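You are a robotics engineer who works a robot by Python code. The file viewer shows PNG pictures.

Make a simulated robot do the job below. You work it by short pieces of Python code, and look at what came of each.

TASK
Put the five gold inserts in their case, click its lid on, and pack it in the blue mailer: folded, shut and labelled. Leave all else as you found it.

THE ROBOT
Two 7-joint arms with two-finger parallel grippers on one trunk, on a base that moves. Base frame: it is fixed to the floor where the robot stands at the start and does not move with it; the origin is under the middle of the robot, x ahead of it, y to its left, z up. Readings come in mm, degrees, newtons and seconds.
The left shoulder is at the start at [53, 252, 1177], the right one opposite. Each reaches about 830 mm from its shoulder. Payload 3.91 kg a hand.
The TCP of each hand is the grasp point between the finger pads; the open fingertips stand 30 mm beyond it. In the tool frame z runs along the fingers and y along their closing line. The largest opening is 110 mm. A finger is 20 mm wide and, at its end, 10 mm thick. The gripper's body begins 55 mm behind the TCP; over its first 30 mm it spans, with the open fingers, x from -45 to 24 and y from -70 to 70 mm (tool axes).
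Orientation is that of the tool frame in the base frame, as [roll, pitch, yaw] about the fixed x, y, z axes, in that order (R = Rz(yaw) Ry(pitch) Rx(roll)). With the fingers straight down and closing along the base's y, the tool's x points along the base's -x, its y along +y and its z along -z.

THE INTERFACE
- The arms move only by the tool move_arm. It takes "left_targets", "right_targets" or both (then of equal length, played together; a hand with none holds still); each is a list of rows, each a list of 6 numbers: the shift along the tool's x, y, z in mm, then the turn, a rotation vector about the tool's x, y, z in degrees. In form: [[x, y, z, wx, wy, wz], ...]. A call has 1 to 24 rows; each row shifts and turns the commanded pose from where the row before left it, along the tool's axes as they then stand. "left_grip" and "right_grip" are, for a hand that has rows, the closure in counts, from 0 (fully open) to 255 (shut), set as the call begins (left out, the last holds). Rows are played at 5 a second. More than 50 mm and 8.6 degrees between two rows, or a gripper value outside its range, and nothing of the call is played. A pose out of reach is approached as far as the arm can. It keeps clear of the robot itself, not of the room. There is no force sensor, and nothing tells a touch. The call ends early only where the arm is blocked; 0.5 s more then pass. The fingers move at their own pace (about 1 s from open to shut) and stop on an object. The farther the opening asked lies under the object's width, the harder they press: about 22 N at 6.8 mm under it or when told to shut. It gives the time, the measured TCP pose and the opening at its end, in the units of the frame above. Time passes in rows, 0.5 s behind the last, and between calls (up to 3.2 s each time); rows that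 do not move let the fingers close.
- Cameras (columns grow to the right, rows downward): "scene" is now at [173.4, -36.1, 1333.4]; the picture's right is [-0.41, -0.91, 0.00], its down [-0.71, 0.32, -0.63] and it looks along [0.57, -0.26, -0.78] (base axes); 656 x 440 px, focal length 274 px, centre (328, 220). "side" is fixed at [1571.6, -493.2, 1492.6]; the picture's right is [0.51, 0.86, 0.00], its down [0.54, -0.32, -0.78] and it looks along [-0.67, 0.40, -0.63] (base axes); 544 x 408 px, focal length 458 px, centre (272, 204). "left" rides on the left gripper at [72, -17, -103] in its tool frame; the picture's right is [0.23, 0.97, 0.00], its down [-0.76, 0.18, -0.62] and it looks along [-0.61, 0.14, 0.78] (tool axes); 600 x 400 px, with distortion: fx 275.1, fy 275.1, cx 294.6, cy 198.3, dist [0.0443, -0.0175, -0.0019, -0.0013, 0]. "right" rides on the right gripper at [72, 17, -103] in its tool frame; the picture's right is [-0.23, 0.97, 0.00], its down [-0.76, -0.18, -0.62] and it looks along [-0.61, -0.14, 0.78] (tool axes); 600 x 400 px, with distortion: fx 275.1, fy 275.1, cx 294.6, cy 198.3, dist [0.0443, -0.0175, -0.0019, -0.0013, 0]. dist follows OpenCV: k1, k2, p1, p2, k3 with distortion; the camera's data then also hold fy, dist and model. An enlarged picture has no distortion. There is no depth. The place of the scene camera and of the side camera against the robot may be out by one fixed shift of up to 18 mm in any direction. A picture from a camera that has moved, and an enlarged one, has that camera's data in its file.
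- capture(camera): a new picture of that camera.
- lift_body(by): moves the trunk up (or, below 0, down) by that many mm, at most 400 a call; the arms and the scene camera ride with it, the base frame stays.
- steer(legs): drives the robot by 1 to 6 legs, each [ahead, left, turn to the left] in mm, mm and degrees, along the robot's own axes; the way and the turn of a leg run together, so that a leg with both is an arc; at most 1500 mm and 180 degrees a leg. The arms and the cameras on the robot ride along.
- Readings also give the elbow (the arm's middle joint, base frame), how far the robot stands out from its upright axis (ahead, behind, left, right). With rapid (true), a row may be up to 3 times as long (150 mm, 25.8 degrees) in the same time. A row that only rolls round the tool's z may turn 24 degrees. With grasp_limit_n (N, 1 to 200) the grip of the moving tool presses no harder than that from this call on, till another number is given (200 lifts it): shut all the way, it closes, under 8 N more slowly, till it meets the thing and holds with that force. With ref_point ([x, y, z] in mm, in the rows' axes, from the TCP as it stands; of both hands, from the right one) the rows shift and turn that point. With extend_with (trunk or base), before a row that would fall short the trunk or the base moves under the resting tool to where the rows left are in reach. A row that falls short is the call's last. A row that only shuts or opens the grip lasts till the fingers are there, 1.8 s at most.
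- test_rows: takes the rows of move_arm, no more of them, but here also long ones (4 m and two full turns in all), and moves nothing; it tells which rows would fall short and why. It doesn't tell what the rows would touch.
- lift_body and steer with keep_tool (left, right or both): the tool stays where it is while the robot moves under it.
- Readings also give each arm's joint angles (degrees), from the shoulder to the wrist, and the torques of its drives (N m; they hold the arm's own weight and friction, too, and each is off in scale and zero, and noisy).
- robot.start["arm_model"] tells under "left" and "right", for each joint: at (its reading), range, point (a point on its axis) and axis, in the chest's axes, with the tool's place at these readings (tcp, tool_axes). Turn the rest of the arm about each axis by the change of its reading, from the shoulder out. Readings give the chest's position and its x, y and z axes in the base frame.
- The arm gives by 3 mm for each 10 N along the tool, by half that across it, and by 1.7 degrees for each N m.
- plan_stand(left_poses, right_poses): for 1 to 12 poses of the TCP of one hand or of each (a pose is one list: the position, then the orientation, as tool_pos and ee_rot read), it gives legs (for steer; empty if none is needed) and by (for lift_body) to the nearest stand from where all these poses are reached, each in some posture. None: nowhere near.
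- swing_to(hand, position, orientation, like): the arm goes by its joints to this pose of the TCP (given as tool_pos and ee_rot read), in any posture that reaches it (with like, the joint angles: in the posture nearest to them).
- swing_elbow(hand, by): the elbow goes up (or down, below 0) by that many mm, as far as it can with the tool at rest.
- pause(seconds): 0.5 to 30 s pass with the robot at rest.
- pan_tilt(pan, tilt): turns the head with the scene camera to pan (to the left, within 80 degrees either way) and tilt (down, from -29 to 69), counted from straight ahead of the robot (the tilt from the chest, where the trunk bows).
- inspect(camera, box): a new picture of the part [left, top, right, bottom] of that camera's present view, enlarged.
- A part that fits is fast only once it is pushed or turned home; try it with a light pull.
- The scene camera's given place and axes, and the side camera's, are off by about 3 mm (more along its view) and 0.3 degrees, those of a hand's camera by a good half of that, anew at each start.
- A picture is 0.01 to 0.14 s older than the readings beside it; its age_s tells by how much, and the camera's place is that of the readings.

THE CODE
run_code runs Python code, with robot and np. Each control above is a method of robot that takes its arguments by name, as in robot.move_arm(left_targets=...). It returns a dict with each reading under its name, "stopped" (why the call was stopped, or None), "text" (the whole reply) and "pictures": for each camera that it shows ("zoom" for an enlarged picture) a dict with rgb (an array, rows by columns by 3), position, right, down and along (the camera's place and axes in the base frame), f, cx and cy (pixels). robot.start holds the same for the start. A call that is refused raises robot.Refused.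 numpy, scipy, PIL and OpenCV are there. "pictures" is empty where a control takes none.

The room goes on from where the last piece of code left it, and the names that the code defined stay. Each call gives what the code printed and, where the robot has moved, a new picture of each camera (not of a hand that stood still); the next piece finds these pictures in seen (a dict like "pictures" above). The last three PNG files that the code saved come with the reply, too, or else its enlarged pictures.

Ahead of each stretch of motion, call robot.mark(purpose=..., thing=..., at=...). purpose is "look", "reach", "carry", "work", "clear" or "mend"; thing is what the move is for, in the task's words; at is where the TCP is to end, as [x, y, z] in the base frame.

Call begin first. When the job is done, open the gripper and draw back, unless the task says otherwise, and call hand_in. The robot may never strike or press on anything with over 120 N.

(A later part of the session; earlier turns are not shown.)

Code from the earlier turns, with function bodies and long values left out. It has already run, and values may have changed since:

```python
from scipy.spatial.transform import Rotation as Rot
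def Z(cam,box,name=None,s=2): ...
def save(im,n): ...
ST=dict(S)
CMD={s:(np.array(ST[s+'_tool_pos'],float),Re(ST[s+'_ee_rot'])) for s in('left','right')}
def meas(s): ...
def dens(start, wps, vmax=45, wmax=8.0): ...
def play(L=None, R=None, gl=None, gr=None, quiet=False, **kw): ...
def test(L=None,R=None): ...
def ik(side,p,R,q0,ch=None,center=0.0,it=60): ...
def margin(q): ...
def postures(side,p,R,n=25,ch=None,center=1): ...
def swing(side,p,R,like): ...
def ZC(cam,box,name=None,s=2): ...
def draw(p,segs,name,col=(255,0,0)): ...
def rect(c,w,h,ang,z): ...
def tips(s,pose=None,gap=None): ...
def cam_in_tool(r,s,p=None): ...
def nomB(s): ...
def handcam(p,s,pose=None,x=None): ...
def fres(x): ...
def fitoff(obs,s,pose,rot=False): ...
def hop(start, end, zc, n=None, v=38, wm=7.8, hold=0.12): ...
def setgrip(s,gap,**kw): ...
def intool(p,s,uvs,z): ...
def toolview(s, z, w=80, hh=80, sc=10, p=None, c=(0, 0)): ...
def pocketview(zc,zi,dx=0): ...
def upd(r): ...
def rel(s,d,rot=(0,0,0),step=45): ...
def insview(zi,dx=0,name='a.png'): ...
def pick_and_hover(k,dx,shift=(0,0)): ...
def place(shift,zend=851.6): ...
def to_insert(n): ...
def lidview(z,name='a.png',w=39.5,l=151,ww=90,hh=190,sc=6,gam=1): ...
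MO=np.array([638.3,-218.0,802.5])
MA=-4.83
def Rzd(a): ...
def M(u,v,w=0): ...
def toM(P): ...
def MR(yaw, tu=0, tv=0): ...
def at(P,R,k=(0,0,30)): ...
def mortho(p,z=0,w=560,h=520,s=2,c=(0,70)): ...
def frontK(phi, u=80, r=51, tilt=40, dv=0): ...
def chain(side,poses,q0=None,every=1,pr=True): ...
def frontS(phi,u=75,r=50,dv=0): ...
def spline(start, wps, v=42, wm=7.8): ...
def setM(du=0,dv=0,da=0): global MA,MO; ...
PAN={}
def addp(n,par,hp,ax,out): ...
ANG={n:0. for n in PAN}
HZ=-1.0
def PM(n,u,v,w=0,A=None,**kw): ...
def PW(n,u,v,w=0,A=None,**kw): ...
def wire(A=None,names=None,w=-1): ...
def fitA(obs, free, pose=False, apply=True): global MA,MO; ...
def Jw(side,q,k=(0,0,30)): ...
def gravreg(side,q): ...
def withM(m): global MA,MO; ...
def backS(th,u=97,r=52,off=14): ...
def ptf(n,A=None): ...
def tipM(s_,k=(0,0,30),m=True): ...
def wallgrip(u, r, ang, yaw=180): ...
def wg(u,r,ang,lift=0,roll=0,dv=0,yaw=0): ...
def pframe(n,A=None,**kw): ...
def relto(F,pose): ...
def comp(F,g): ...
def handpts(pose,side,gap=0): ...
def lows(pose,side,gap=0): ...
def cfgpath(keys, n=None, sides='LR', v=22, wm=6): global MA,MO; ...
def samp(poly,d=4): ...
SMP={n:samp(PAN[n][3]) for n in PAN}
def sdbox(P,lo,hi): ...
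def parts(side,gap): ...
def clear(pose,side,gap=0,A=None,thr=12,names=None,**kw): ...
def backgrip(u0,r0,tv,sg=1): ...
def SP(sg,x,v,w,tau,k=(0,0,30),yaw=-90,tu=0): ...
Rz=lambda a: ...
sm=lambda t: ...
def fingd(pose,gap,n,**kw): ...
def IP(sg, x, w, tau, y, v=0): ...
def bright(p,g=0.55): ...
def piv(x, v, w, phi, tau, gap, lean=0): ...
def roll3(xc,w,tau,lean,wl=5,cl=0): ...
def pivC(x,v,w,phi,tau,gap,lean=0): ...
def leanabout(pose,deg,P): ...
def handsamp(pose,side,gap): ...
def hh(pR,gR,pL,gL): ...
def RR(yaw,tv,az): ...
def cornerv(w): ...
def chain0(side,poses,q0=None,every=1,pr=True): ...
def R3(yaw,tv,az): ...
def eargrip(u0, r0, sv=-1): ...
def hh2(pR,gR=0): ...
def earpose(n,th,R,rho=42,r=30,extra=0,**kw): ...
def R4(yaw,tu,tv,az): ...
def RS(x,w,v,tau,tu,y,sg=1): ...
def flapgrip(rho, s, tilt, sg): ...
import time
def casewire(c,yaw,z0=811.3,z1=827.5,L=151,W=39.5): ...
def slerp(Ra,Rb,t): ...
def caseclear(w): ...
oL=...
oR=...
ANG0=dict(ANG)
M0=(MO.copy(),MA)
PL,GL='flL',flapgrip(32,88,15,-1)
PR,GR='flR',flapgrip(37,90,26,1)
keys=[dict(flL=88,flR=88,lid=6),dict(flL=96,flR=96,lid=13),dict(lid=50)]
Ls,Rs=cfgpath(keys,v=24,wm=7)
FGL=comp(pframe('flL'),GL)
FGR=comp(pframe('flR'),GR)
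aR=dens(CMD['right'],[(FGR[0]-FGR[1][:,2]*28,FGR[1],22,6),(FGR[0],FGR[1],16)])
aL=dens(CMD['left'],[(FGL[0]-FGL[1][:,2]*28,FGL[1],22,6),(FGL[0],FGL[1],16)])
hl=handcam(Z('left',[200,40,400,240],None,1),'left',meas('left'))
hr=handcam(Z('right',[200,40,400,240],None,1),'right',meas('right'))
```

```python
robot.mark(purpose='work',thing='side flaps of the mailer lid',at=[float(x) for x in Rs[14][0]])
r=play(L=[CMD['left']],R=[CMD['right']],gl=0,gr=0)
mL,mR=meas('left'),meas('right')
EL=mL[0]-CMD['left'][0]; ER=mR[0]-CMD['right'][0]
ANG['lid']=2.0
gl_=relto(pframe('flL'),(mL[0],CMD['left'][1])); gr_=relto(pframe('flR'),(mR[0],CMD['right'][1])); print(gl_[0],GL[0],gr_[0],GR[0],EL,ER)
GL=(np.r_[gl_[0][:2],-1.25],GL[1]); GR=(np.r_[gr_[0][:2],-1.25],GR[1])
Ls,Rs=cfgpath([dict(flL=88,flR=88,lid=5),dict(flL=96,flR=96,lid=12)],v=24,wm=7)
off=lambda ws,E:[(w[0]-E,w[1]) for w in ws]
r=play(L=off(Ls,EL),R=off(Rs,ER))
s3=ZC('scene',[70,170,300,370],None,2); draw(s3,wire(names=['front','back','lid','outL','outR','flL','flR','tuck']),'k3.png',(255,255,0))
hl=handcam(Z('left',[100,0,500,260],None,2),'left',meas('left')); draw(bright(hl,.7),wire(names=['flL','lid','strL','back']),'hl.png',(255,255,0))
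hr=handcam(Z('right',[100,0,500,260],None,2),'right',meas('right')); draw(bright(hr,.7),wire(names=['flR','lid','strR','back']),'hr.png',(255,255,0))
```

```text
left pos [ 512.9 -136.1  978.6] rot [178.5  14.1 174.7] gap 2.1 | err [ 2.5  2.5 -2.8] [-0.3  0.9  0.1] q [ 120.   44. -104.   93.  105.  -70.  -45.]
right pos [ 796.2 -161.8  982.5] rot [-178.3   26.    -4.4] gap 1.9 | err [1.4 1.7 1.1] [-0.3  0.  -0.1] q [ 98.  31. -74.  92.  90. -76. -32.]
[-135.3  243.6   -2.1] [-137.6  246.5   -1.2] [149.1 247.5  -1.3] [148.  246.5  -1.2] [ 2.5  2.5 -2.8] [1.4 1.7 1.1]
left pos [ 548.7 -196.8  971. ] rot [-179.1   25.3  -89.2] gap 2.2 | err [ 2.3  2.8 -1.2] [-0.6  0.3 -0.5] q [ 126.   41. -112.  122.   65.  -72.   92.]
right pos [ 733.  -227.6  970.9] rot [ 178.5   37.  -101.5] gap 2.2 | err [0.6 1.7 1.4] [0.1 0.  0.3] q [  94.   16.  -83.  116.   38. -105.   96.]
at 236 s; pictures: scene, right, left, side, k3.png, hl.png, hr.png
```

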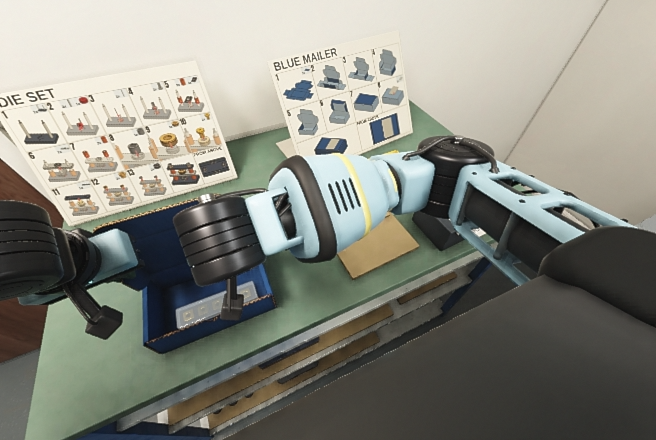

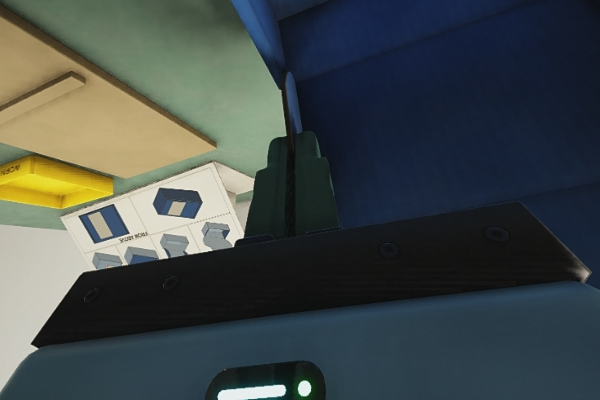

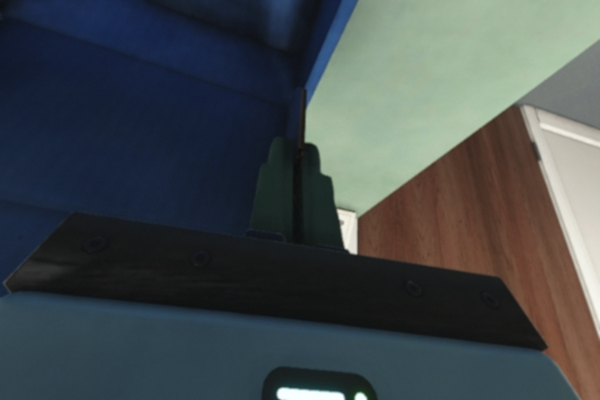

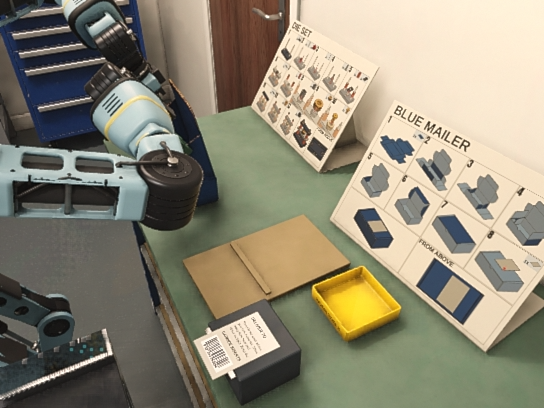

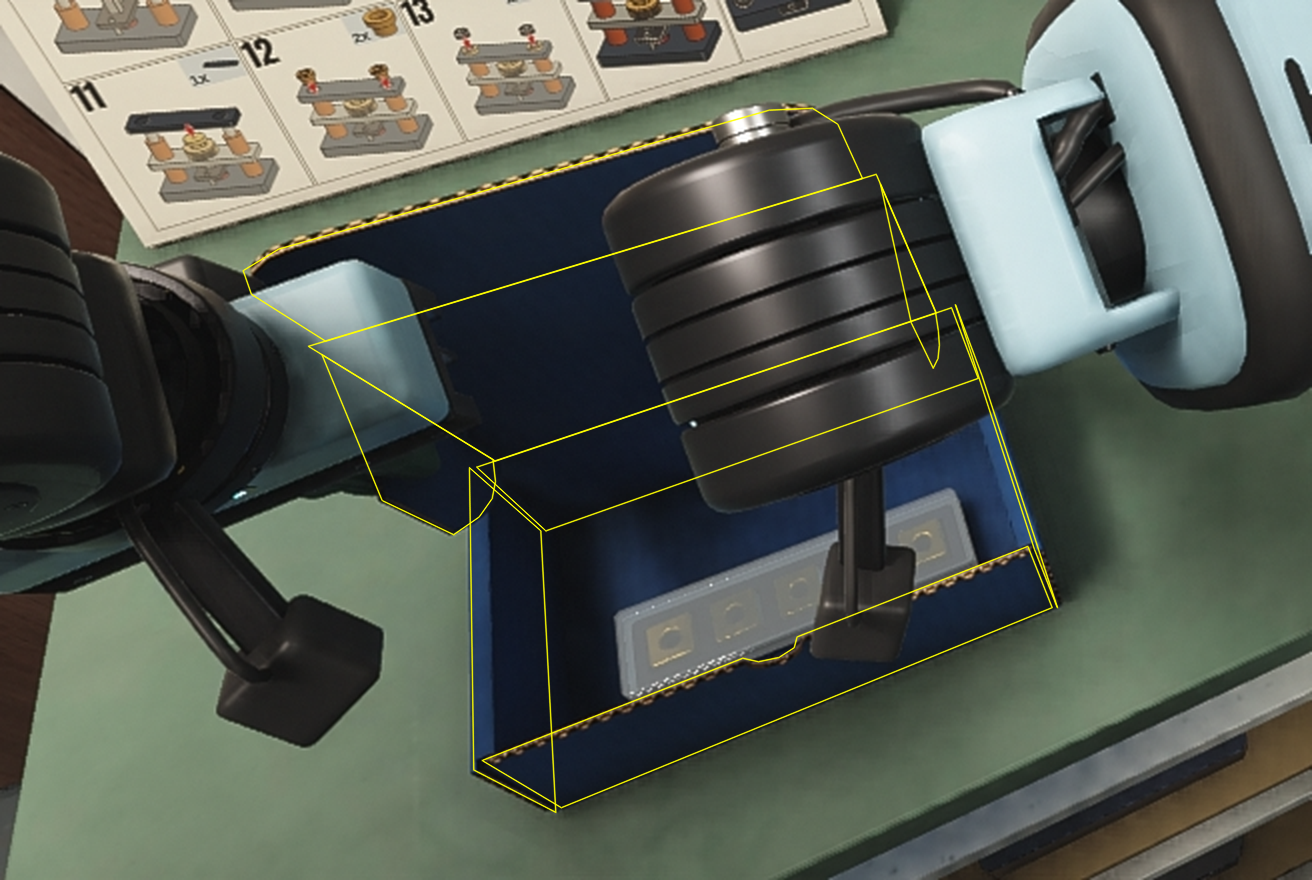

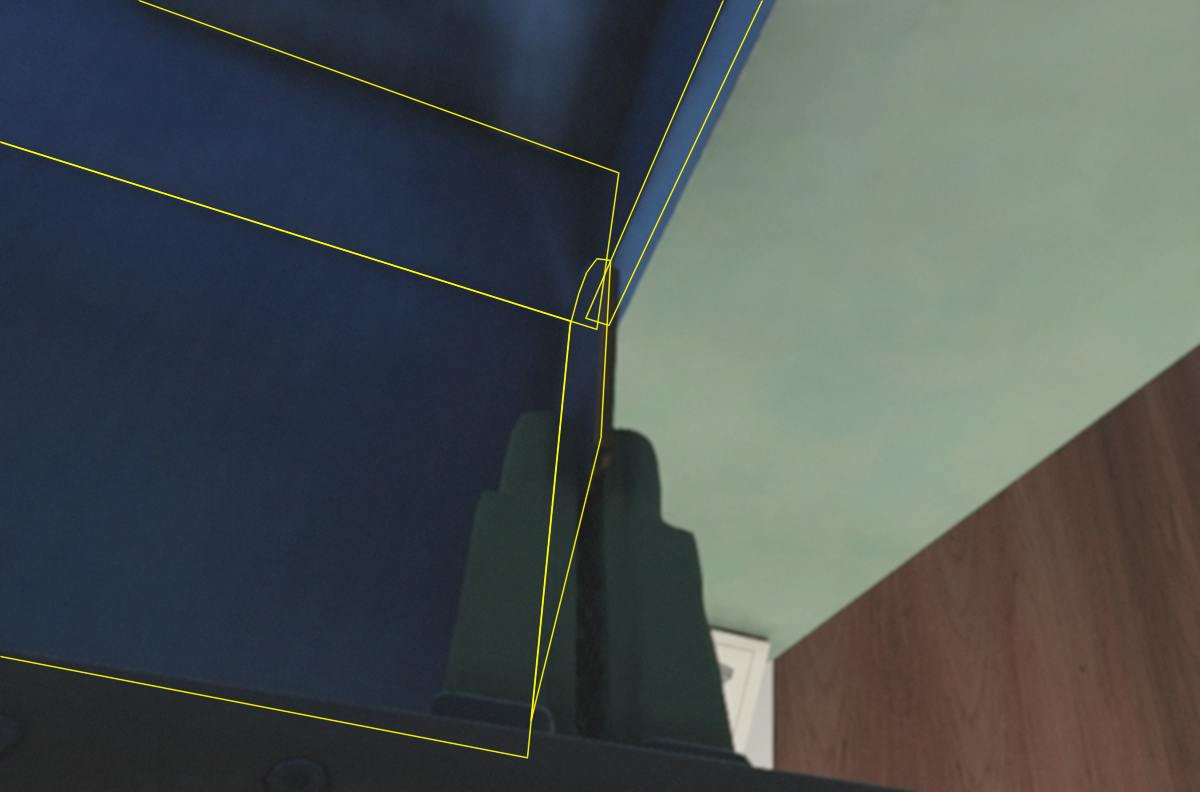

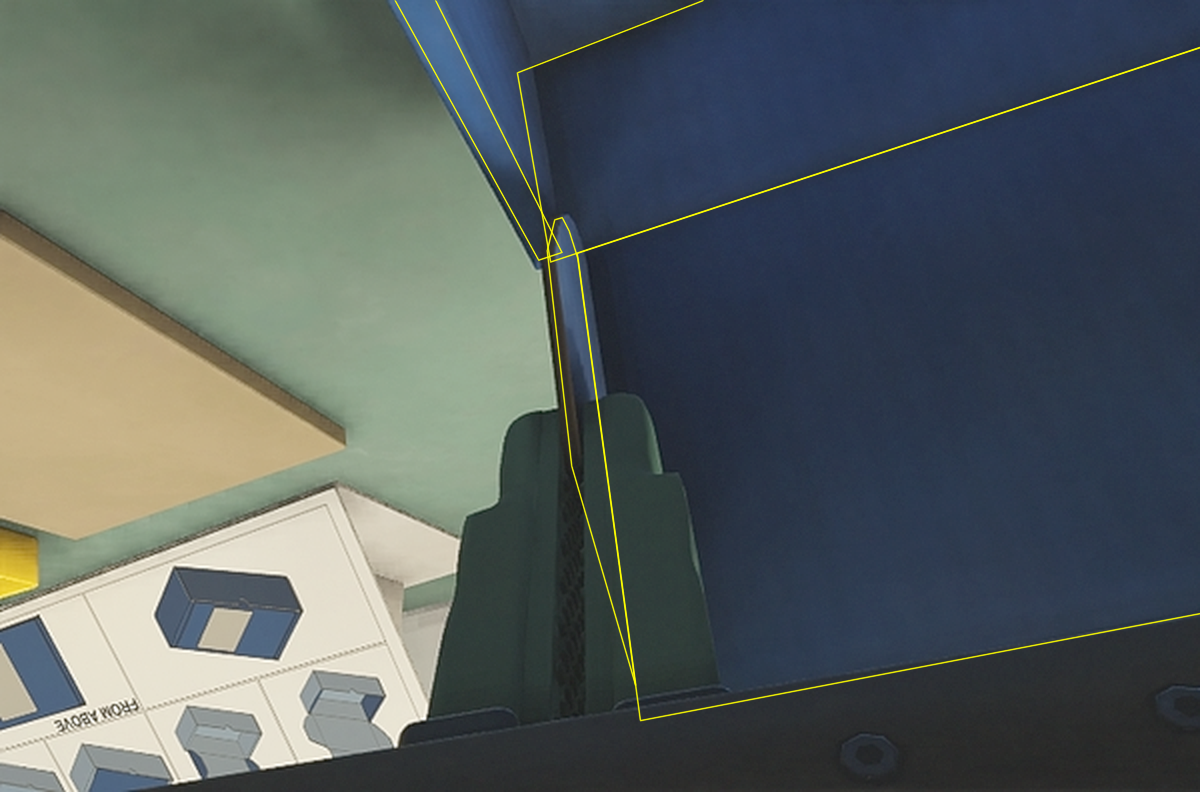

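```python
A=dict(ANG,lid=51)
wR=comp(pframe('flR',A),GR); wL=comp(pframe('flL',A),GL)
print(clear(wR,'right',3,A=A,thr=25,names=['strR','outR','inR','front','lid']),clear(wL,'left',3,A=A,thr=25,names=['strL','outL','inL','front','lid']))
print([(T,min(clear(wR,'right',3,A=dict(A,tuck=T),thr=50,names=['tuck']).values())) for T in (0,15,30,45,50,55,60,65)])
print([np.round(PM('flR',*q,-1,A),1) for q in PAN['flR'][3]])
Ls,Rs=cfgpath([dict(lid=51)],v=20,wm=5)
robot.mark(purpose='work',thing='lid of the blue mailer',at=[float(x) for x in Rs[-1][0]])
r=play(L=off(Ls,EL),R=off(Rs,ER))
s3=ZC('scene',[70,170,300,370],None,2); draw(bright(s3,.7),wire(names=['front','back','lid','outL','outR','flL','flR','tuck']),'k3.png',(255,255,0))
hl=handcam(Z('left',[100,0,500,260],None,2),'left',meas('left')); draw(bright(hl,.6),wire(names=['flL','lid','strL','front']),'hl.png',(255,255,0))
hr=handcam(Z('right',[100,0,500,260],None,2),'right',meas('right')); draw(bright(hr,.6),wire(names=['flR','lid','strR','front']),'hr.png',(255,255,0))
```

```text
{'tip+:strR': 19.2, 'tip-:strR': 16.1, 'sh-:strR': 22.8, 'tip+:outR': 23.3, 'tip-:outR': 16.5, 'sh-:outR': 23.1, 'tip+:inR': 19.4, 'tip-:inR': 16.4, 'sh-:inR': 23.6, 'cam:table': 29.8} {'tip+:strL': 19.3, 'tip-:strL': 21.9, 'tip+:outL': 19.6, 'tip+:inL': 19.7, 'tip-:inL': 22.0, 'tip+:lid': 19.2, 'tip-:lid': 17.9, 'sh-:lid': 25.0}
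[(0, 29.8), (15, 23.2), (30, 16.6), (45, 9.4), (50, 11.0), (55, 10.9), (60, 6.7), (65, 2.8)]
[array([97.8, 66.1, 63.3]), array([96.5, 55.6, 56.2]), array([95.4, 42.5, 53. ]), array([93.9, 20.5, 53.3]), array([92.3, -9.3, 58.2]), array([ 92.3, -45.3,  88.4]), array([ 97.8, -25.8, 140.5])]
left pos [ 542.3 -250.4  911.5] rot [-171.2   64.   -83.6] gap 2.1 | err [ 0.5  2.  -0.6] [-0.5  0.8 -0.4] q [ 105.   38. -127.  138.   -6.  -97.  122.]
right pos [ 727.8 -278.8  902.9] rot [ 161.9   74.7 -116. ] gap 2.2 | err [-0.2  0.9  2.7] [-0.4  0.2  0.4] q [  82.   12. -110.  119.  -20. -114.  108.]
at 238 s; pictures: scene, right, left, side, k3.png, hl.png, hr.png
```

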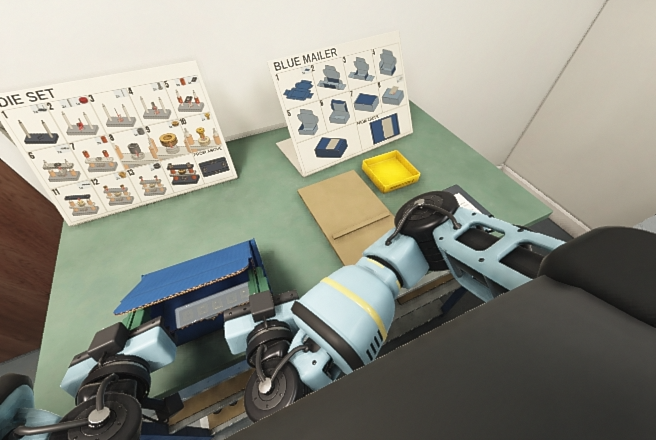

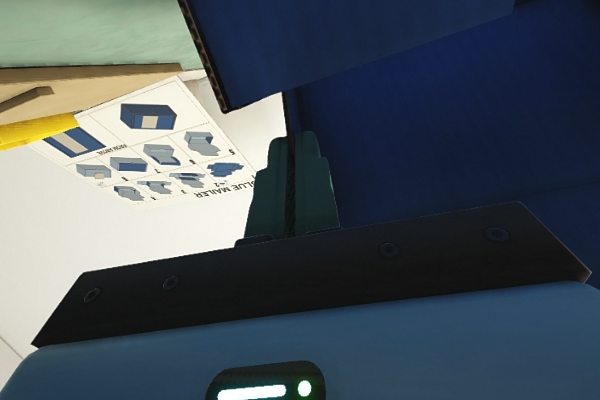

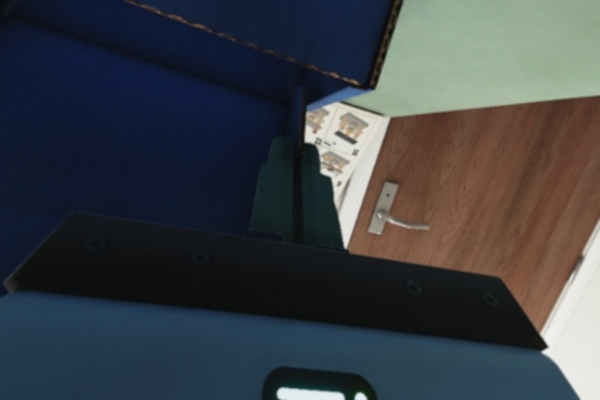

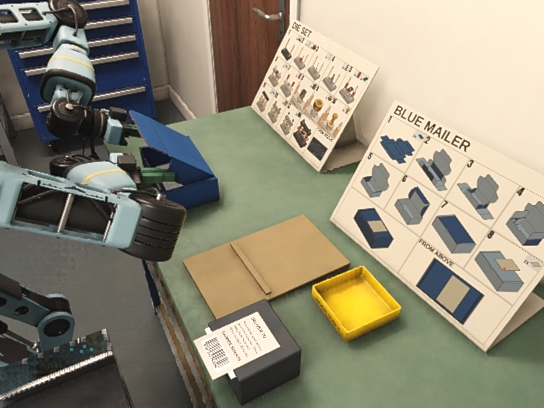

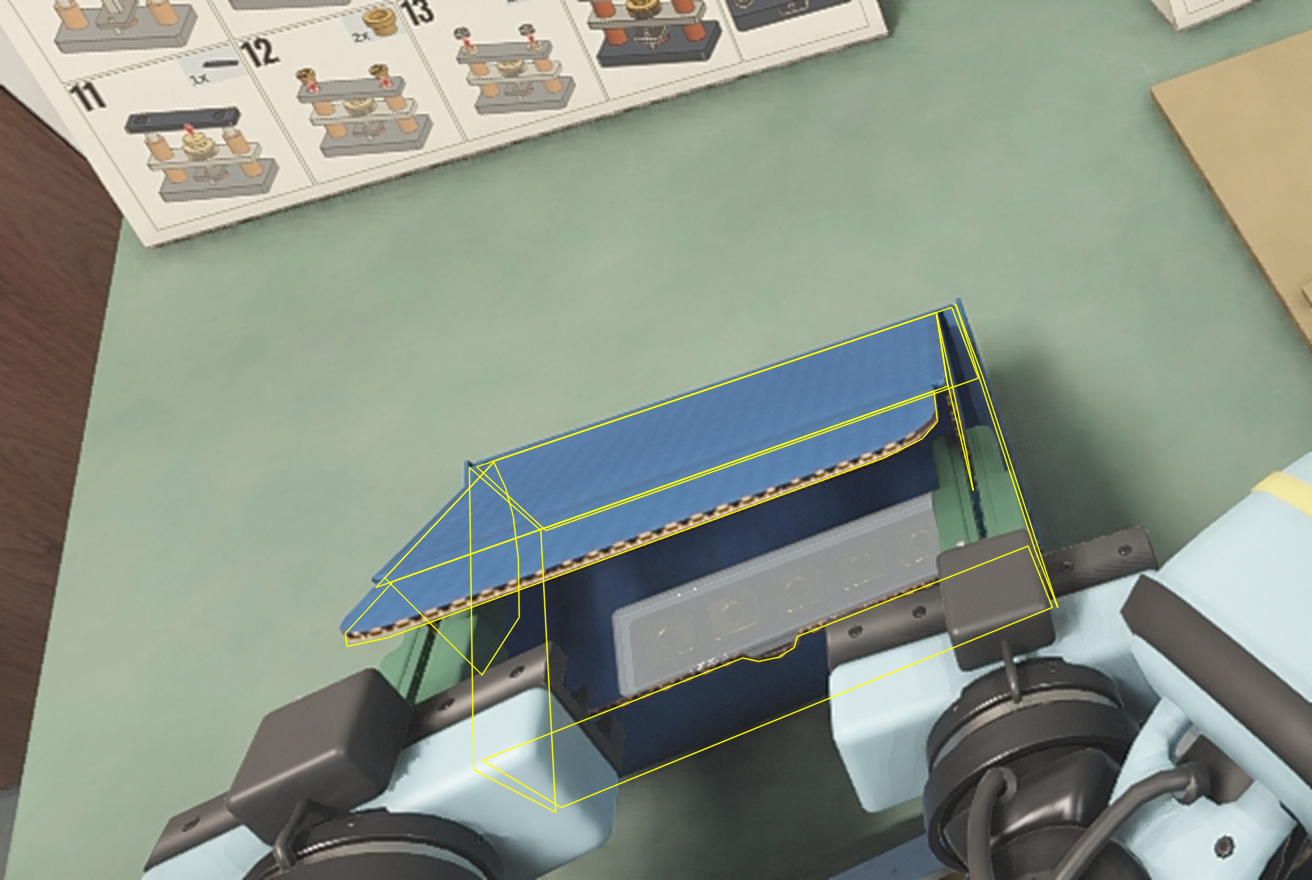

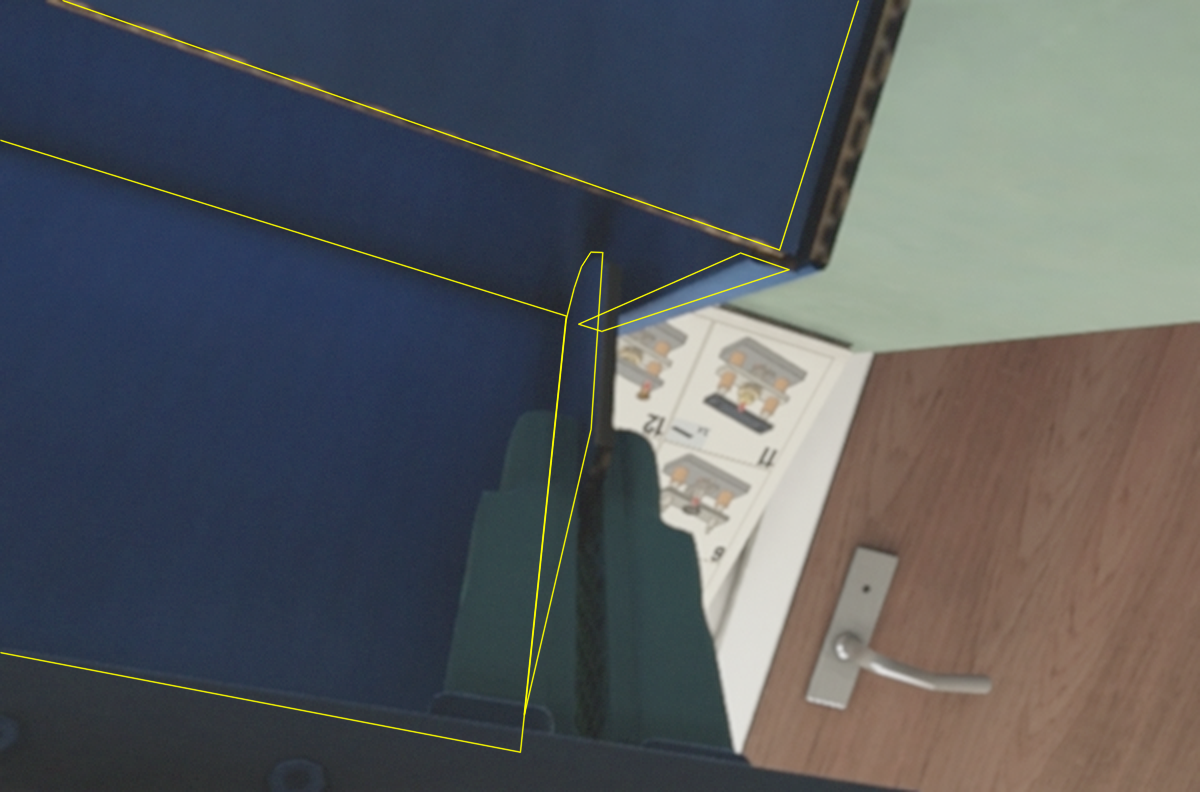

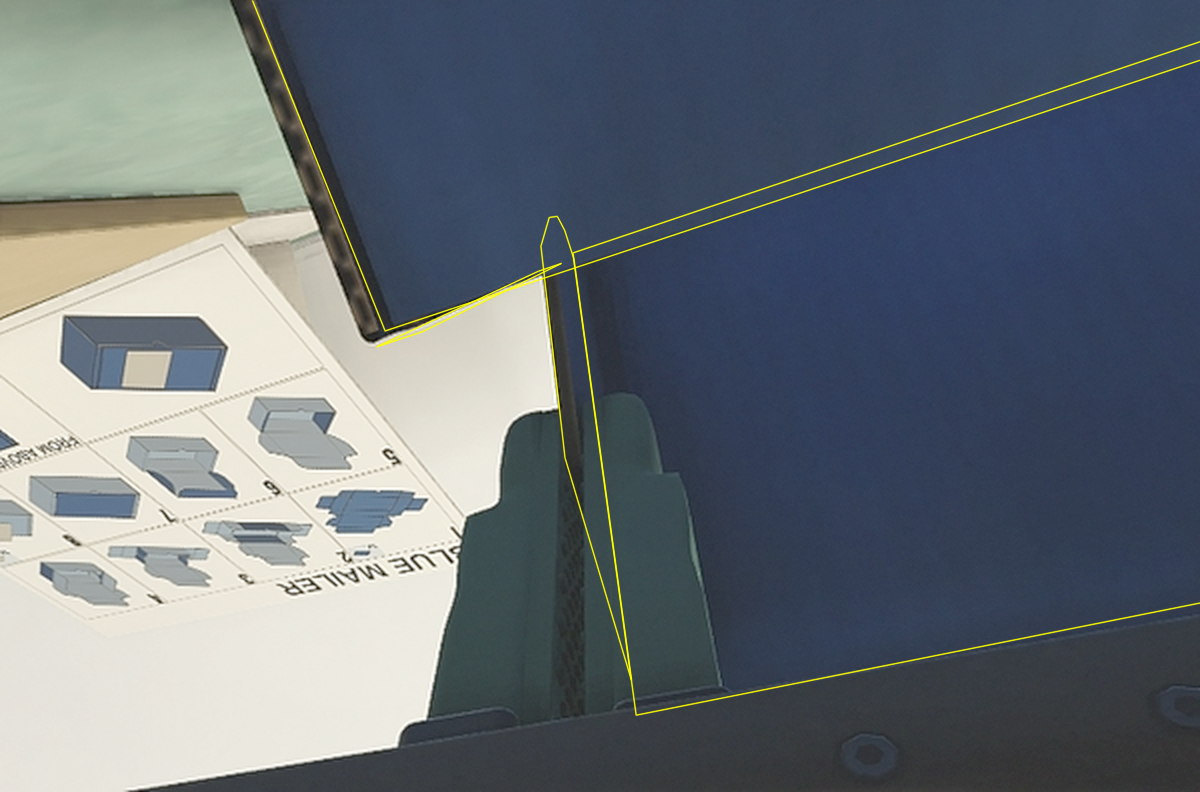

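```python
s4=ZC('side',[110,95,240,225],None,2); draw(bright(s4,.7),wire(names=['front','back','lid','outR','flL','flR','tuck']),'k4.png',(255,255,0))
U0=-15.
def f2pose(T,d,g,psi=0,lid=None,extra=0,u=None):
    A=dict(ANG,tuck=T); 
    if lid is not None: A['lid']=lid
    el=90-(A['lid']+A['back']-90)-T+psi   # tuck's slope against the fingertip's end face
    o=7*np.sin(np.radians(max(el,0)))+extra
    return at(PW('tuck',U0 if u is None else u,259+d,-2.4-o,A),MR(180,psi,0),(0,-g/2,30))
def f1gap(w,g,lid=None):
    F=pframe('lid',dict(ANG,lid=ANG['lid'] if lid is None else lid)); q=F[1].T@(w[0]+w[1]@np.array([0,g/2,30])-F[0]); return -q[2]-2.4,q[1]-129.5
for g in (48,50,52,54): print(g,f1gap(f2pose(110,32,g),g))
for T in (100,103,106,110,114):
    A=dict(ANG,tuck=T); tip=PM('tuck',0,315.5,-2.4,A); h=PM('lid',0,129.5,-1,A); fw=PM('front',50,-129.5,0,A)
    print(T,round(np.linalg.norm((tip-h)[1:]),1),round(np.linalg.norm((fw-h)[1:]),1))
```

```text
48 (np.float64(-1.0716071240261584), np.float64(83.12059040179196))
50 (np.float64(0.2149505818813111), np.float64(81.589326456755))
52 (np.float64(1.5015082877887522), np.float64(80.05806251171805))
54 (np.float64(2.788065993696208), np.float64(78.5267985666811))
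100 133.3 131.1
103 130.5 131.1
106 127.6 131.1
110 123.7 131.1
114 119.8 131.1
at 238 s; pictures: k4.png
```

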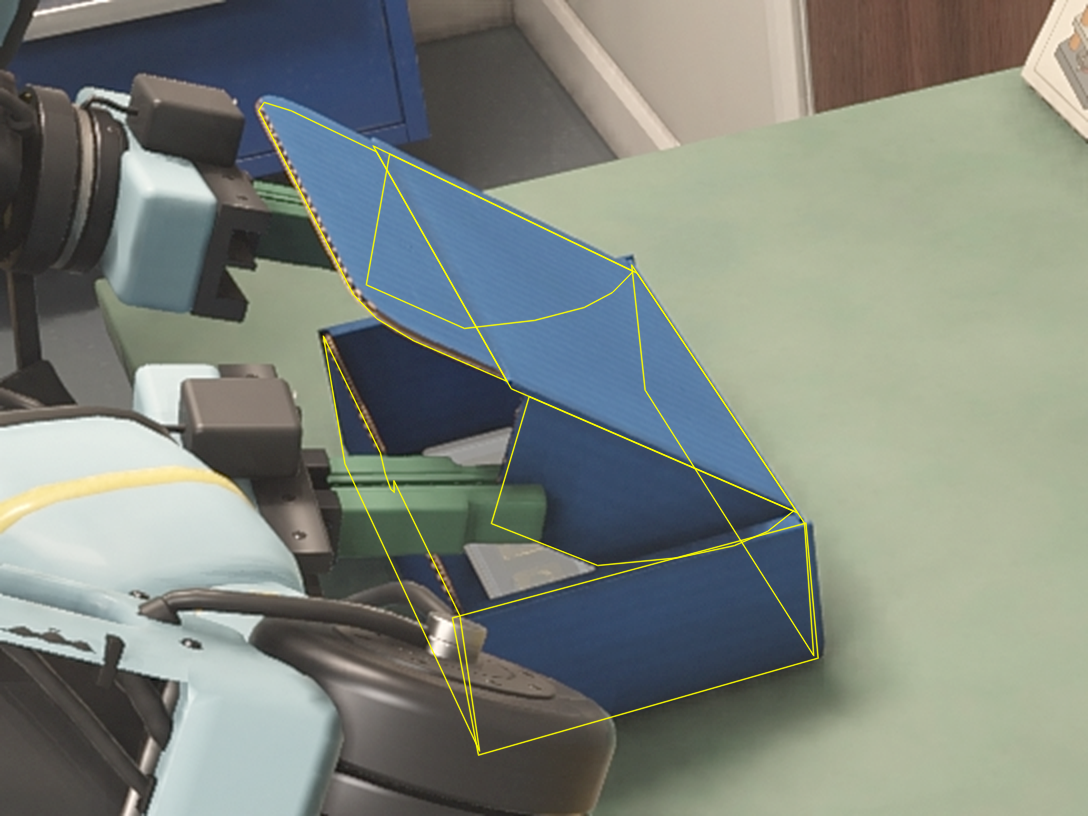

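```python
G2=50.; ANG['lid']=50.5
c0=CMD['left']; zt=c0[1][:,2]; ul=Rzd(MA)@np.array([-1.,0,0])
W1=dens(c0,[(c0[0]-zt*14+ul*2,c0[1],20),(c0[0]-zt*36+ul*8,c0[1],24)])
pre=f2pose(0,32,G2,extra=8); Rs_=pre[1]
W2=spline(W1[-1],[(c0[0]-zt*55+ul*45+[0,0,12],slerp(c0[1],Rs_,.08)),(M(-160,-105,215),slerp(c0[1],Rs_,.4)),(M(-70,-55,262),slerp(c0[1],Rs_,.85)),(pre[0]+[0,0,22],Rs_),pre],v=40)
P1=[f2pose(T,32,G2) for T in (0,13,26,39,52)]
A=dict(ANG,flL=88)
for i,w in enumerate(W1+W2): print(i,np.round(toM(w[0])),clear(w,'left',16 if i<2 else G2,A=A,thr=15),hh(meas('right'),3,w,G2))
print([hh(meas('right'),3,w,G2) for w in P1])
chain0('left',W1+W2+P1+[f2pose(110,32,G2),f2pose(110,32,G2,psi=21,lid=72)],every=3)
print(test(L=(W1+W2+P1)[-24:]))
```

```text
0 [-98. -59. 116.] {'tip+:flL': 4.8, 'tip-:flL': 6.0} ('body', 41.7)
1 [-103.  -79.  125.] {'tip-:flL': 12.5} ('body', 47.8)
2 [-126.  -90.  141.] {} ('body', 77.4)
3 [-139.  -96.  157.] {} ('body', 99.3)
4 [-147.  -99.  172.] {} ('body', 117.0)
5 [-151. -101.  187.] {} ('body', 131.8)
6 [-151. -101.  200.] {} ('body', 136.8)
7 [-147.  -98.  211.] {} ('body', 135.3)
8 [-140.  -94.  221.] {} ('body', 132.0)
9 [-130.  -88.  230.] {} ('body', 127.4)
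10 [-117.  -81.  237.] {} ('body', 122.0)
11 [-104.  -74.  244.] {} ('body', 116.6)
12 [-89. -65. 249.] {} ('body', 111.7)
13 [-73. -56. 252.] {} ('body', 106.5)
14 [-55. -46. 251.] {} ('body', 98.9)
15 [-32. -32. 239.] {} ('body', 83.8)
16 [-15. -21. 208.] {'tip-:tuck': 6.0} ('body', 61.6)
[('body', 54.7), ('body', 47.5), ('body', 41.6), ('body', 38.3), ('body', 38.2)]
0 [ 105.   39. -127.  141.   -7. -100.  123.] 0.0 elbow [ 264. -337. 1121.] wrist [ 529. -437.  999.]
3 [ 82.  62. -96. 144.  -5. -77.  87.] 52.8 elbow [ 167. -440. 1082.] wrist [ 470. -416. 1026.]
6 [ 57.  65. -37. 144.  53. -77.  33.] 49.9 elbow [ 149. -487. 1061.] wrist [ 420. -366. 1144.]
9 [ 70.  55. -38. 144.  66. -96.  20.] 9.5 elbow [ 185. -431. 1055.] wrist [ 452. -365. 1196.]
12 [  84.   41.  -46.  132.   76. -109.    7.] 0.0 elbow [ 250. -361. 1070.] wrist [ 509. -316. 1232.]
15 [  94.   26.  -58.  112.   80. -115.   -9.] 0.0 elbow [ 331. -313. 1091.] wrist [ 599. -250. 1231.]
18 [  91.   24.  -62.  109.   76. -113.  -13.] 0.0 elbow [ 346. -314. 1073.] wrist [ 624. -245. 1188.]
21 [  88.   25.  -64.  110.   74. -111.  -13.] 0.0 elbow [ 341. -320. 1060.] wrist [ 624. -250. 1164.]
23 [  82.   29.  -75.  123.   46. -101.   -8.] 0.0 elbow [ 315. -344. 1030.] wrist [ 617. -324. 1089.]
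left hand would fall short: row 2, 3, 4, 5, 6, 7, 8, 9, 10, 11, 12, 13, 14 (row 2: joint 4 at its end (1 is at the shoulder); short by 4.0 mm and 0.0 degrees; another posture of the arm reaches the last pose; with extend_with the robot looks for a place from which the rows are in reach)
at 238 s; pictures: scene, side
```

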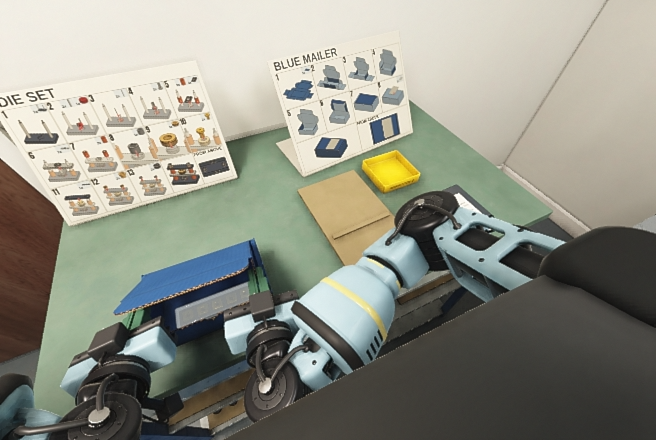

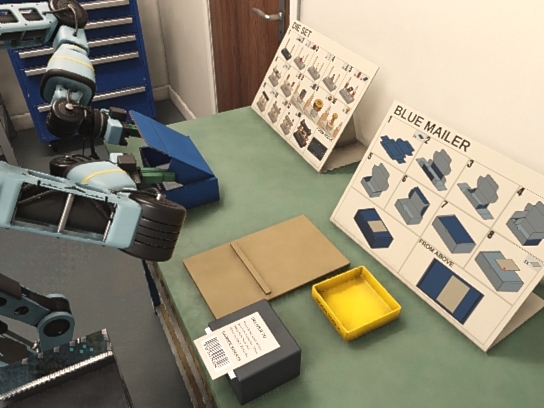

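```python
from scipy.optimize import minimize, least_squares
from scipy.interpolate import BSpline
q,e,Pj=ik('left',CMD['left'][0],CMD['left'][1],np.array(ST['left_joint angles'],float),center=0,it=30)
SHL=Pj[1].copy(); print(np.round(Pj),np.round(q), np.linalg.norm(Pj[5]-SHL))
def cloud(A,names,step=1):
    return np.vstack([SMP[n][::step]@pframe(n,A)[1].T+pframe(n,A)[0] for n in names])
print({n:len(SMP[n]) for n in PAN})
for w in W1:
    q,e,Pj=ik('left',w[0],w[1],q,center=0,it=30); print(np.round(q),round(e,1),np.linalg.norm(Pj[5]-SHL), w[1].T@(Pj[5]-w[0]))
print(robot.start['arm_model']['left']['range'])
```

```text
[[ 503. -625. 1177.]
 [ 433. -620. 1177.]
 [ 377. -538. 1166.]
 [ 266. -336. 1121.]
 [ 353. -347. 1069.]
 [ 532. -424.  993.]
 [ 535. -374.  969.]] [ 105.   38. -127.  138.   -6.  -98.  123.] 286.0346248172352
{'base': 2095, 'front': 1048, 'back': 1052, 'lid': 1858, 'tuck': 861, 'feL': 310, 'beL': 305, 'outL': 726, 'strL': 163, 'inL': 653, 'flL': 453, 'feR': 308, 'beR': 303, 'outR': 726, 'strR': 163, 'inR': 653, 'flR': 437}
[ 105.   39. -127.  141.   -7. -100.  123.] 0.0 272.8084597787842 [  -0.1   -0.1 -190. ]
[ 103.   40. -127.  144.   -9. -104.  122.] 4.4 256.09260768401316 [   2.7   -2.3 -186.4]
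[[-66.0, 170.0], [-23.0, 147.0], [-147.0, 147.0], [2.0, 144.0], [-164.0, 164.0], [-115.0, 115.0], [-172.0, 172.0]]
at 238 s; pictures: none, as the robot has not moved
```

```python
A=dict(ANG,flL=89)
CL=cloud(A,['lid','tuck','flL','outL','strL','front'],2)
def mind(pose,side,gap,CLD):
    p,R=pose; B,S=parts(side,gap); P=(CLD-p)@R
    P=P[np.linalg.norm(P-[0,0,-70],axis=1)<175]
    if len(P)==0: return 99.
    d=[sdbox(P,*b).min() for b in B.values()]+[np.linalg.norm(P-c,axis=1).min()-r for c,r in S.values()]
    return min(d)-1.2
def bpath(start,end,X,n):
    rvE=Rot.from_matrix(end[1]@start[1].T).as_rotvec()
    Cp=np.vstack([np.r_[start[0],0,0,0],X.reshape(-1,6)*[1,1,1,1/200,1/200,1/200],np.r_[end[0],rvE]])
    m=len(Cp); kn=np.r_[[0]*2,np.linspace(0,1,m-1),[1]*2]
    Y=BSpline(kn,Cp,2)(np.linspace(0,1,n))
    return [(y[:3],Rot.from_rotvec(y[3:]).as_matrix()@start[1]) for y in Y],Cp
c0=CMD['left']; fw_=Rzd(MA)@np.array([0,-1.,0])
S1=(c0[0]+fw_*24+ul*3+[0,0,3],c0[1])
end=f2pose(0,32,G2); end=(end[0]+[0,0,28],end[1])
rvE=Rot.from_matrix(end[1]@S1[1].T).as_rotvec()
X0=np.array([np.r_[M(-130,-66,112),rvE*200*.05],np.r_[M(-185,-30,140),rvE*200*.3],np.r_[M(-170,-10,205),rvE*200*.65],np.r_[M(-80,-20,245),rvE*200*.95]]).ravel()
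NN=36
need=np.minimum(4+np.arange(NN)*1.2,12)
def res(X):
    ws,Cp=bpath(S1,end,X,NN)
    d=np.array([mind(w,'left',16,CL) for w in ws]); ds=np.array([np.linalg.norm(w[0]-190*w[1][:,2]-SHL) for w in ws])
    st=np.diff(Cp*[1,1,1,250,250,250],axis=0)
    return np.r_[3*np.maximum(need-d,0),3*np.maximum(268-ds,0),0.05*st.ravel(),0.05*np.diff(st,axis=0).ravel()]
t0=time.time(); so=least_squares(res,X0,diff_step=None,x_scale=10,max_nfev=40); print(time.time()-t0,so.cost)
ws,Cp=bpath(S1,end,so.x,NN)
for w in ws[::2]: print(np.round(toM(w[0])),round(mind(w,'left',16,CL),1),round(np.linalg.norm(w[0]-190*w[1][:,2]-SHL)),round(np.degrees(Rot.from_matrix(w[1]@S1[1].T).magnitude())))
```

```text
45.049187660217285 161.31113130918294
[-99. -70. 113.] 4.4 267 0
[-115.  -82.  101.] 7.4 268 8
[-128.  -88.   94.] 9.1 271 14
[-138.  -87.   92.] 12.8 273 19
[-145.  -80.   95.] 19.4 271 24
[-149.  -69.  101.] 24.5 269 28
[-152.  -58.  109.] 26.0 268 32
[-152.  -49.  119.] 25.6 268 38
[-151.  -41.  131.] 23.7 271 43
[-147.  -33.  144.] 20.1 277 49
[-141.  -28.  157.] 14.9 286 55
[-134.  -23.  168.] 11.9 297 61
[-125.  -20.  179.] 12.1 311 68
[-114.  -19.  190.] 12.0 325 74
[-100.  -18.  199.] 14.8 341 80
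[-82. -19. 208.] 19.5 360 88
[-59. -21. 217.] 23.9 384 97
[-31. -24. 225.] 28.4 412 107
at 238 s; pictures: none, as the robot has not moved
```

```python
def resamp(ws,v=30,wm=7.5):
    d=[max(np.linalg.norm(b[0]-a[0])/v,np.degrees(Rot.from_matrix(a[1].T@b[1]).magnitude())/wm) for a,b in zip(ws[:-1],ws[1:])]
    cs=np.r_[0,np.cumsum(d)]; n=int(np.ceil(cs[-1])); out=[]
    for k in range(1,n+1):
        x=np.interp(cs[-1]*k/n,cs,np.arange(len(ws))); i=min(int(x),len(ws)-2); f=x-i
        out.append((ws[i][0]*(1-f)+ws[i+1][0]*f,slerp(ws[i][1],ws[i+1][1],f)))
    return out
ws,Cp=bpath(S1,end,so.x,200)
WL=dens(c0,[(S1[0],S1[1],13)])+resamp(ws)
for i,w in enumerate(WL): print(i,np.round(toM(w[0])),np.round(toM(w[0]-190*w[1][:,2])),clear(w,'left',16,A=A,thr=14),hh(meas('right'),3,w,16))
chain0('left',WL+P1+[f2pose(110,32,G2),f2pose(110,32,G2,psi=21,lid=72)],every=3)
print(test(L=WL+[P1[0],P1[2],P1[4],f2pose(110,32,G2)]))
```

```text
0 [-98. -58. 111.] [ -93. -230.  192.] {'tip+:flL': 5.3, 'tip-:flL': 5.7} ('body', 41.3)
1 [-99. -70. 113.] [ -94. -242.  193.] {'tip+:flL': 7.5, 'tip-:flL': 4.3} ('body', 42.7)
2 [-113.  -81.  102.] [-112. -258.  170.] {'tip-:flL': 6.8} ('body', 58.6)
3 [-127.  -88.   94.] [-133. -268.  154.] {'tip-:front': 11.6, 'tip-:feL': 13.4, 'tip-:outL': 9.4, 'tip-:strL': 9.2, 'tip-:inL': 12.5, 'tip-:flL': 13.9} ('body', 74.9)
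4 [-140.  -86.   92.] [-156. -266.  152.] {} ('body', 88.3)
5 [-148.  -74.   98.] [-176. -248.  167.] {} ('body', 100.3)
6 [-152.  -60.  108.] [-189. -227.  191.] {} ('body', 109.1)
7 [-152.  -49.  119.] [-197. -206.  216.] {} ('body', 114.8)
8 [-150.  -40.  132.] [-200. -185.  244.] {} ('body', 117.9)
9 [-146.  -32.  146.] [-199. -165.  272.] {} ('body', 120.3)
10 [-140.  -26.  159.] [-193. -145.  298.] {'tip-:lid': 14.0, 'tip-:flL': 13.8} ('body', 122.8)
11 [-132.  -22.  172.] [-184. -125.  322.] {'tip-:lid': 11.9, 'tip-:flL': 11.9} ('body', 125.0)
12 [-121.  -19.  183.] [-170. -107.  344.] {'tip-:lid': 12.0, 'tip-:flL': 12.5} ('body', 126.9)
13 [-108.  -18.  194.] [-153.  -90.  364.] {'tip-:lid': 13.0} ('body', 128.1)
14 [-92. -18. 203.] [-131.  -75.  380.] {} ('body', 123.9)
15 [-75. -20. 211.] [-105.  -61.  394.] {} ('body', 112.0)
16 [-56. -21. 218.] [-78. -48. 405.] {} ('body', 100.6)
17 [-36. -24. 224.] [-47. -37. 413.] {} ('body', 90.6)
18 [-15. -26. 229.] [-15. -26. 419.] {} ('body', 83.4)
0 [ 104.   39. -128.  140.   -8. -100.  123.] 0.0 elbow [ 265. -337. 1118.] wrist [ 529. -436.  994.]
3 [ 104.   40. -142.  141.  -26. -102.  118.] 0.0 elbow [ 251. -346. 1115.] wrist [ 486. -470.  957.]
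6 [ 119.   55. -147.  142.  -23.  -72.  100.] 0.0 elbow [ 186. -394. 1175.] wrist [ 434. -424.  993.]
9 [ 140.   57. -147.  140.   12.  -46.   73.] 0.0 elbow [ 179. -414. 1246.] wrist [ 430. -361. 1074.]
12 [ 155.   44. -147.  132.   60.  -34.   37.] 0.0 elbow [ 230. -400. 1327.] wrist [ 463. -306. 1147.]
15 [ 158.   29. -142.  121.  106.  -38.   -4.] 0.0 elbow [ 307. -381. 1375.] wrist [ 531. -266. 1196.]
18 [ 152.   17. -130.  107.  123.  -59.  -24.] 0.0 elbow [ 376. -351. 1367.] wrist [ 625. -239. 1222.]
21 [ 149.   16. -133.  110.  119.  -53.  -20.] 0.0 elbow [ 386. -340. 1354.] wrist [ 624. -249. 1180.]
24 [ 143.   13. -136.  106.  116.  -50.  -21.] 0.0 elbow [ 398. -323. 1327.] wrist [ 625. -231. 1139.]
25 [ 149.    1. -147.  123.   68.  -34.   34.] 0.0 elbow [ 463. -339. 1356.] wrist [ 617. -324. 1089.]
every row is in reach
at 238 s; pictures: scene, side
```

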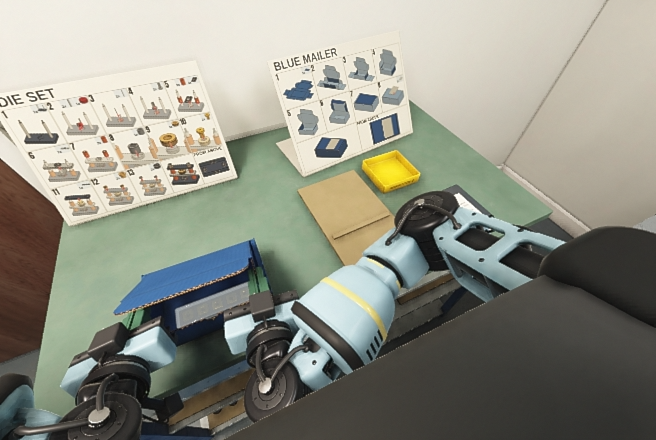

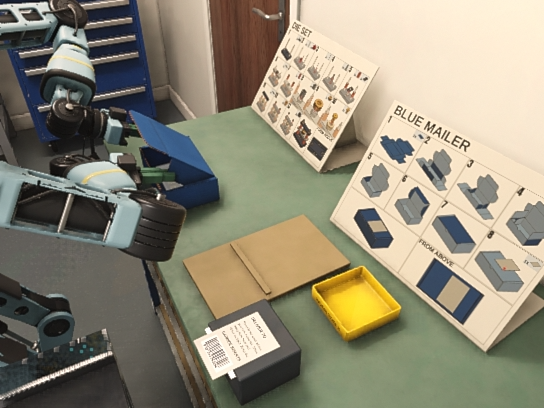

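```python
def res2(X):
    ws,Cp=bpath(S1,end,X,NN)
    d=np.array([mind(w,'left',16,CL) for w in ws]); W=np.array([w[0]-190*w[1][:,2] for w in ws]); ds=np.linalg.norm(W-SHL,axis=1)
    st=np.diff(Cp*[1,1,1,250,250,250],axis=0)
    return np.r_[3*np.maximum(need-d,0),3*np.maximum(268-ds,0),0.35*np.maximum(515-W[:,0],0),0.05*st.ravel(),0.05*np.diff(st,axis=0).ravel()]
t0=time.time(); so2=least_squares(res2,so.x,x_scale=10,max_nfev=40); print(time.time()-t0,so2.cost)
ws,Cp=bpath(S1,end,so2.x,200)
WL2=dens(c0,[(S1[0],S1[1],13)])+resamp(ws)
for i,w in enumerate(WL2): print(i,np.round(toM(w[0])),np.round(toM(w[0]-190*w[1][:,2])),clear(w,'left',16,A=A,thr=14),hh(meas('right'),3,w,16))
chain0('left',WL2+P1+[f2pose(110,32,G2),f2pose(110,32,G2,psi=21,lid=72)],every=3)
```

```text
56.67992568016052 173.07716064661548
0 [-98. -58. 111.] [ -93. -230.  192.] {'tip+:flL': 5.3, 'tip-:flL': 5.7} ('body', 41.3)
1 [-99. -70. 113.] [ -94. -242.  193.] {'tip+:flL': 7.5, 'tip-:flL': 4.3} ('body', 42.7)
2 [-107.  -81.  106.] [ -91. -255.  181.] {'tip-:flL': 7.1} ('body', 46.4)
3 [-115.  -87.  101.] [ -91. -261.  174.] {'tip-:outL': 13.8, 'tip-:strL': 12.9, 'tip-:inL': 13.2, 'tip-:flL': 9.6} ('body', 51.2)
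4 [-124.  -84.  101.] [ -93. -256.  177.] {'tip-:outL': 11.9, 'tip-:strL': 11.8, 'tip-:flL': 11.6} ('body', 55.0)
5 [-133.  -72.  106.] [ -99. -238.  192.] {} ('body', 61.0)
6 [-140.  -60.  113.] [-104. -219.  212.] {} ('body', 68.4)
7 [-143.  -52.  123.] [-108. -203.  234.] {'bump:tuck': 12.0} ('body', 74.7)
8 [-145.  -47.  134.] [-111. -189.  257.] {} ('body', 81.3)
9 [-144.  -45.  147.] [-113. -177.  280.] {'body:tuck': 11.9} ('body', 88.5)
10 [-141.  -44.  159.] [-113. -165.  302.] {'body:tuck': 12.9} ('body', 92.8)
11 [-135.  -41.  171.] [-112. -151.  324.] {} ('body', 96.1)
12 [-127.  -38.  182.] [-108. -136.  344.] {'tip-:lid': 13.5} ('body', 99.9)
13 [-117.  -34.  193.] [-102. -120.  362.] {'tip-:lid': 13.5, 'tip-:tuck': 13.6} ('body', 104.6)
14 [-103.  -30.  202.] [ -94. -103.  377.] {'tip-:tuck': 13.7} ('body', 109.3)
15 [-88. -28. 210.] [-83. -87. 390.] {} ('body', 113.7)
16 [-71. -27. 216.] [-69. -72. 400.] {} ('body', 109.5)
17 [-53. -26. 221.] [-54. -56. 409.] {} ('body', 98.7)
18 [-34. -26. 226.] [-35. -41. 415.] {} ('body', 89.7)
19 [-15. -26. 229.] [-15. -26. 419.] {} ('body', 83.4)
0 [ 104.   39. -128.  140.   -8. -100.  123.] 0.0 elbow [ 265. -337. 1118.] wrist [ 529. -436.  994.]
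3 [ 102.   34. -133.  141.  -10. -112.  116.] 0.0 elbow [ 285. -329. 1106.] wrist [ 529. -466.  977.]
6 [ 114.   38. -133.  142.    8. -101.   99.] 0.0 elbow [ 265. -331. 1164.] wrist [ 519. -423. 1015.]
9 [ 129.   42. -131.  142.   32.  -84.   77.] 0.0 elbow [ 247. -348. 1234.] wrist [ 514. -381. 1082.]
12 [ 141.   41. -128.  136.   59.  -71.   49.] 0.0 elbow [ 249. -363. 1288.] wrist [ 523. -341. 1146.]
15 [ 145.   36. -124.  126.   85.  -64.   18.] 0.0 elbow [ 276. -359. 1315.] wrist [ 552. -294. 1193.]
18 [ 142.   28. -117.  112.  106.  -68.   -9.] 0.0 elbow [ 322. -336. 1313.] wrist [ 603. -252. 1217.]
21 [ 137.   24. -117.  109.  107.  -68.  -14.] 0.0 elbow [ 345. -320. 1295.] wrist [ 624. -245. 1188.]
24 [ 135.   24. -119.  110.  104.  -65.  -12.] 0.0 elbow [ 347. -315. 1285.] wrist [ 624. -250. 1164.]
26 [ 134.   18. -130.  123.   66.  -57.   21.] 0.0 elbow [ 374. -307. 1279.] wrist [ 617. -324. 1089.]
at 238 s; pictures: none, as the robot has not moved
```

```python
tt=test(L=WL2); print(tt)
if 'every row' in tt:
    robot.mark(purpose='clear',thing='left side flap of the mailer lid',at=[float(x) for x in S1[0]])
    r=setgrip('left',16)
    robot.mark(purpose='reach',thing='front tuck of the mailer lid',at=[float(x) for x in WL2[-1][0]])
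    r=play(L=WL2)
    ANG['flL']=88
    s4=ZC('side',[110,75,240,225],None,2); draw(bright(s4,.7),wire(names=['front','back','lid','outR','flL','flR','tuck']),'k4.png',(255,255,0))
    hl=handcam(Z('left',[100,0,500,260],None,2),'left',meas('left')); draw(bright(hl,.6),wire(names=['flL','lid','strL','front','tuck']),'hl.png',(255,255,0))
    s3=ZC('scene',[70,170,300,370],None,2); draw(bright(s3,.7),wire(names=['front','back','lid','outL','outR','flL','flR','tuck']),'k3.png',(255,255,0))
```

```text
every row is in reach
left pos [ 542.9 -251.5  912.1] rot [-171.2   64.   -83.1] gap 16.3 | err [ 1.1  0.9 -0. ] [-0.5  0.8  0.1] q [ 105.   38. -126.  138.   -5.  -98.  122.]
left pos [ 626.1 -237.2 1027.9] rot [-179.3   -0.7  175.2] gap 16.3 | err [ 1.5  2.1 -4.1] [-0.6  0.8  0.2] q [126.  27. -99. 106. 101. -85. -13.]
at 244 s; pictures: scene, left, side, k4.png, hl.png, k3.png
```

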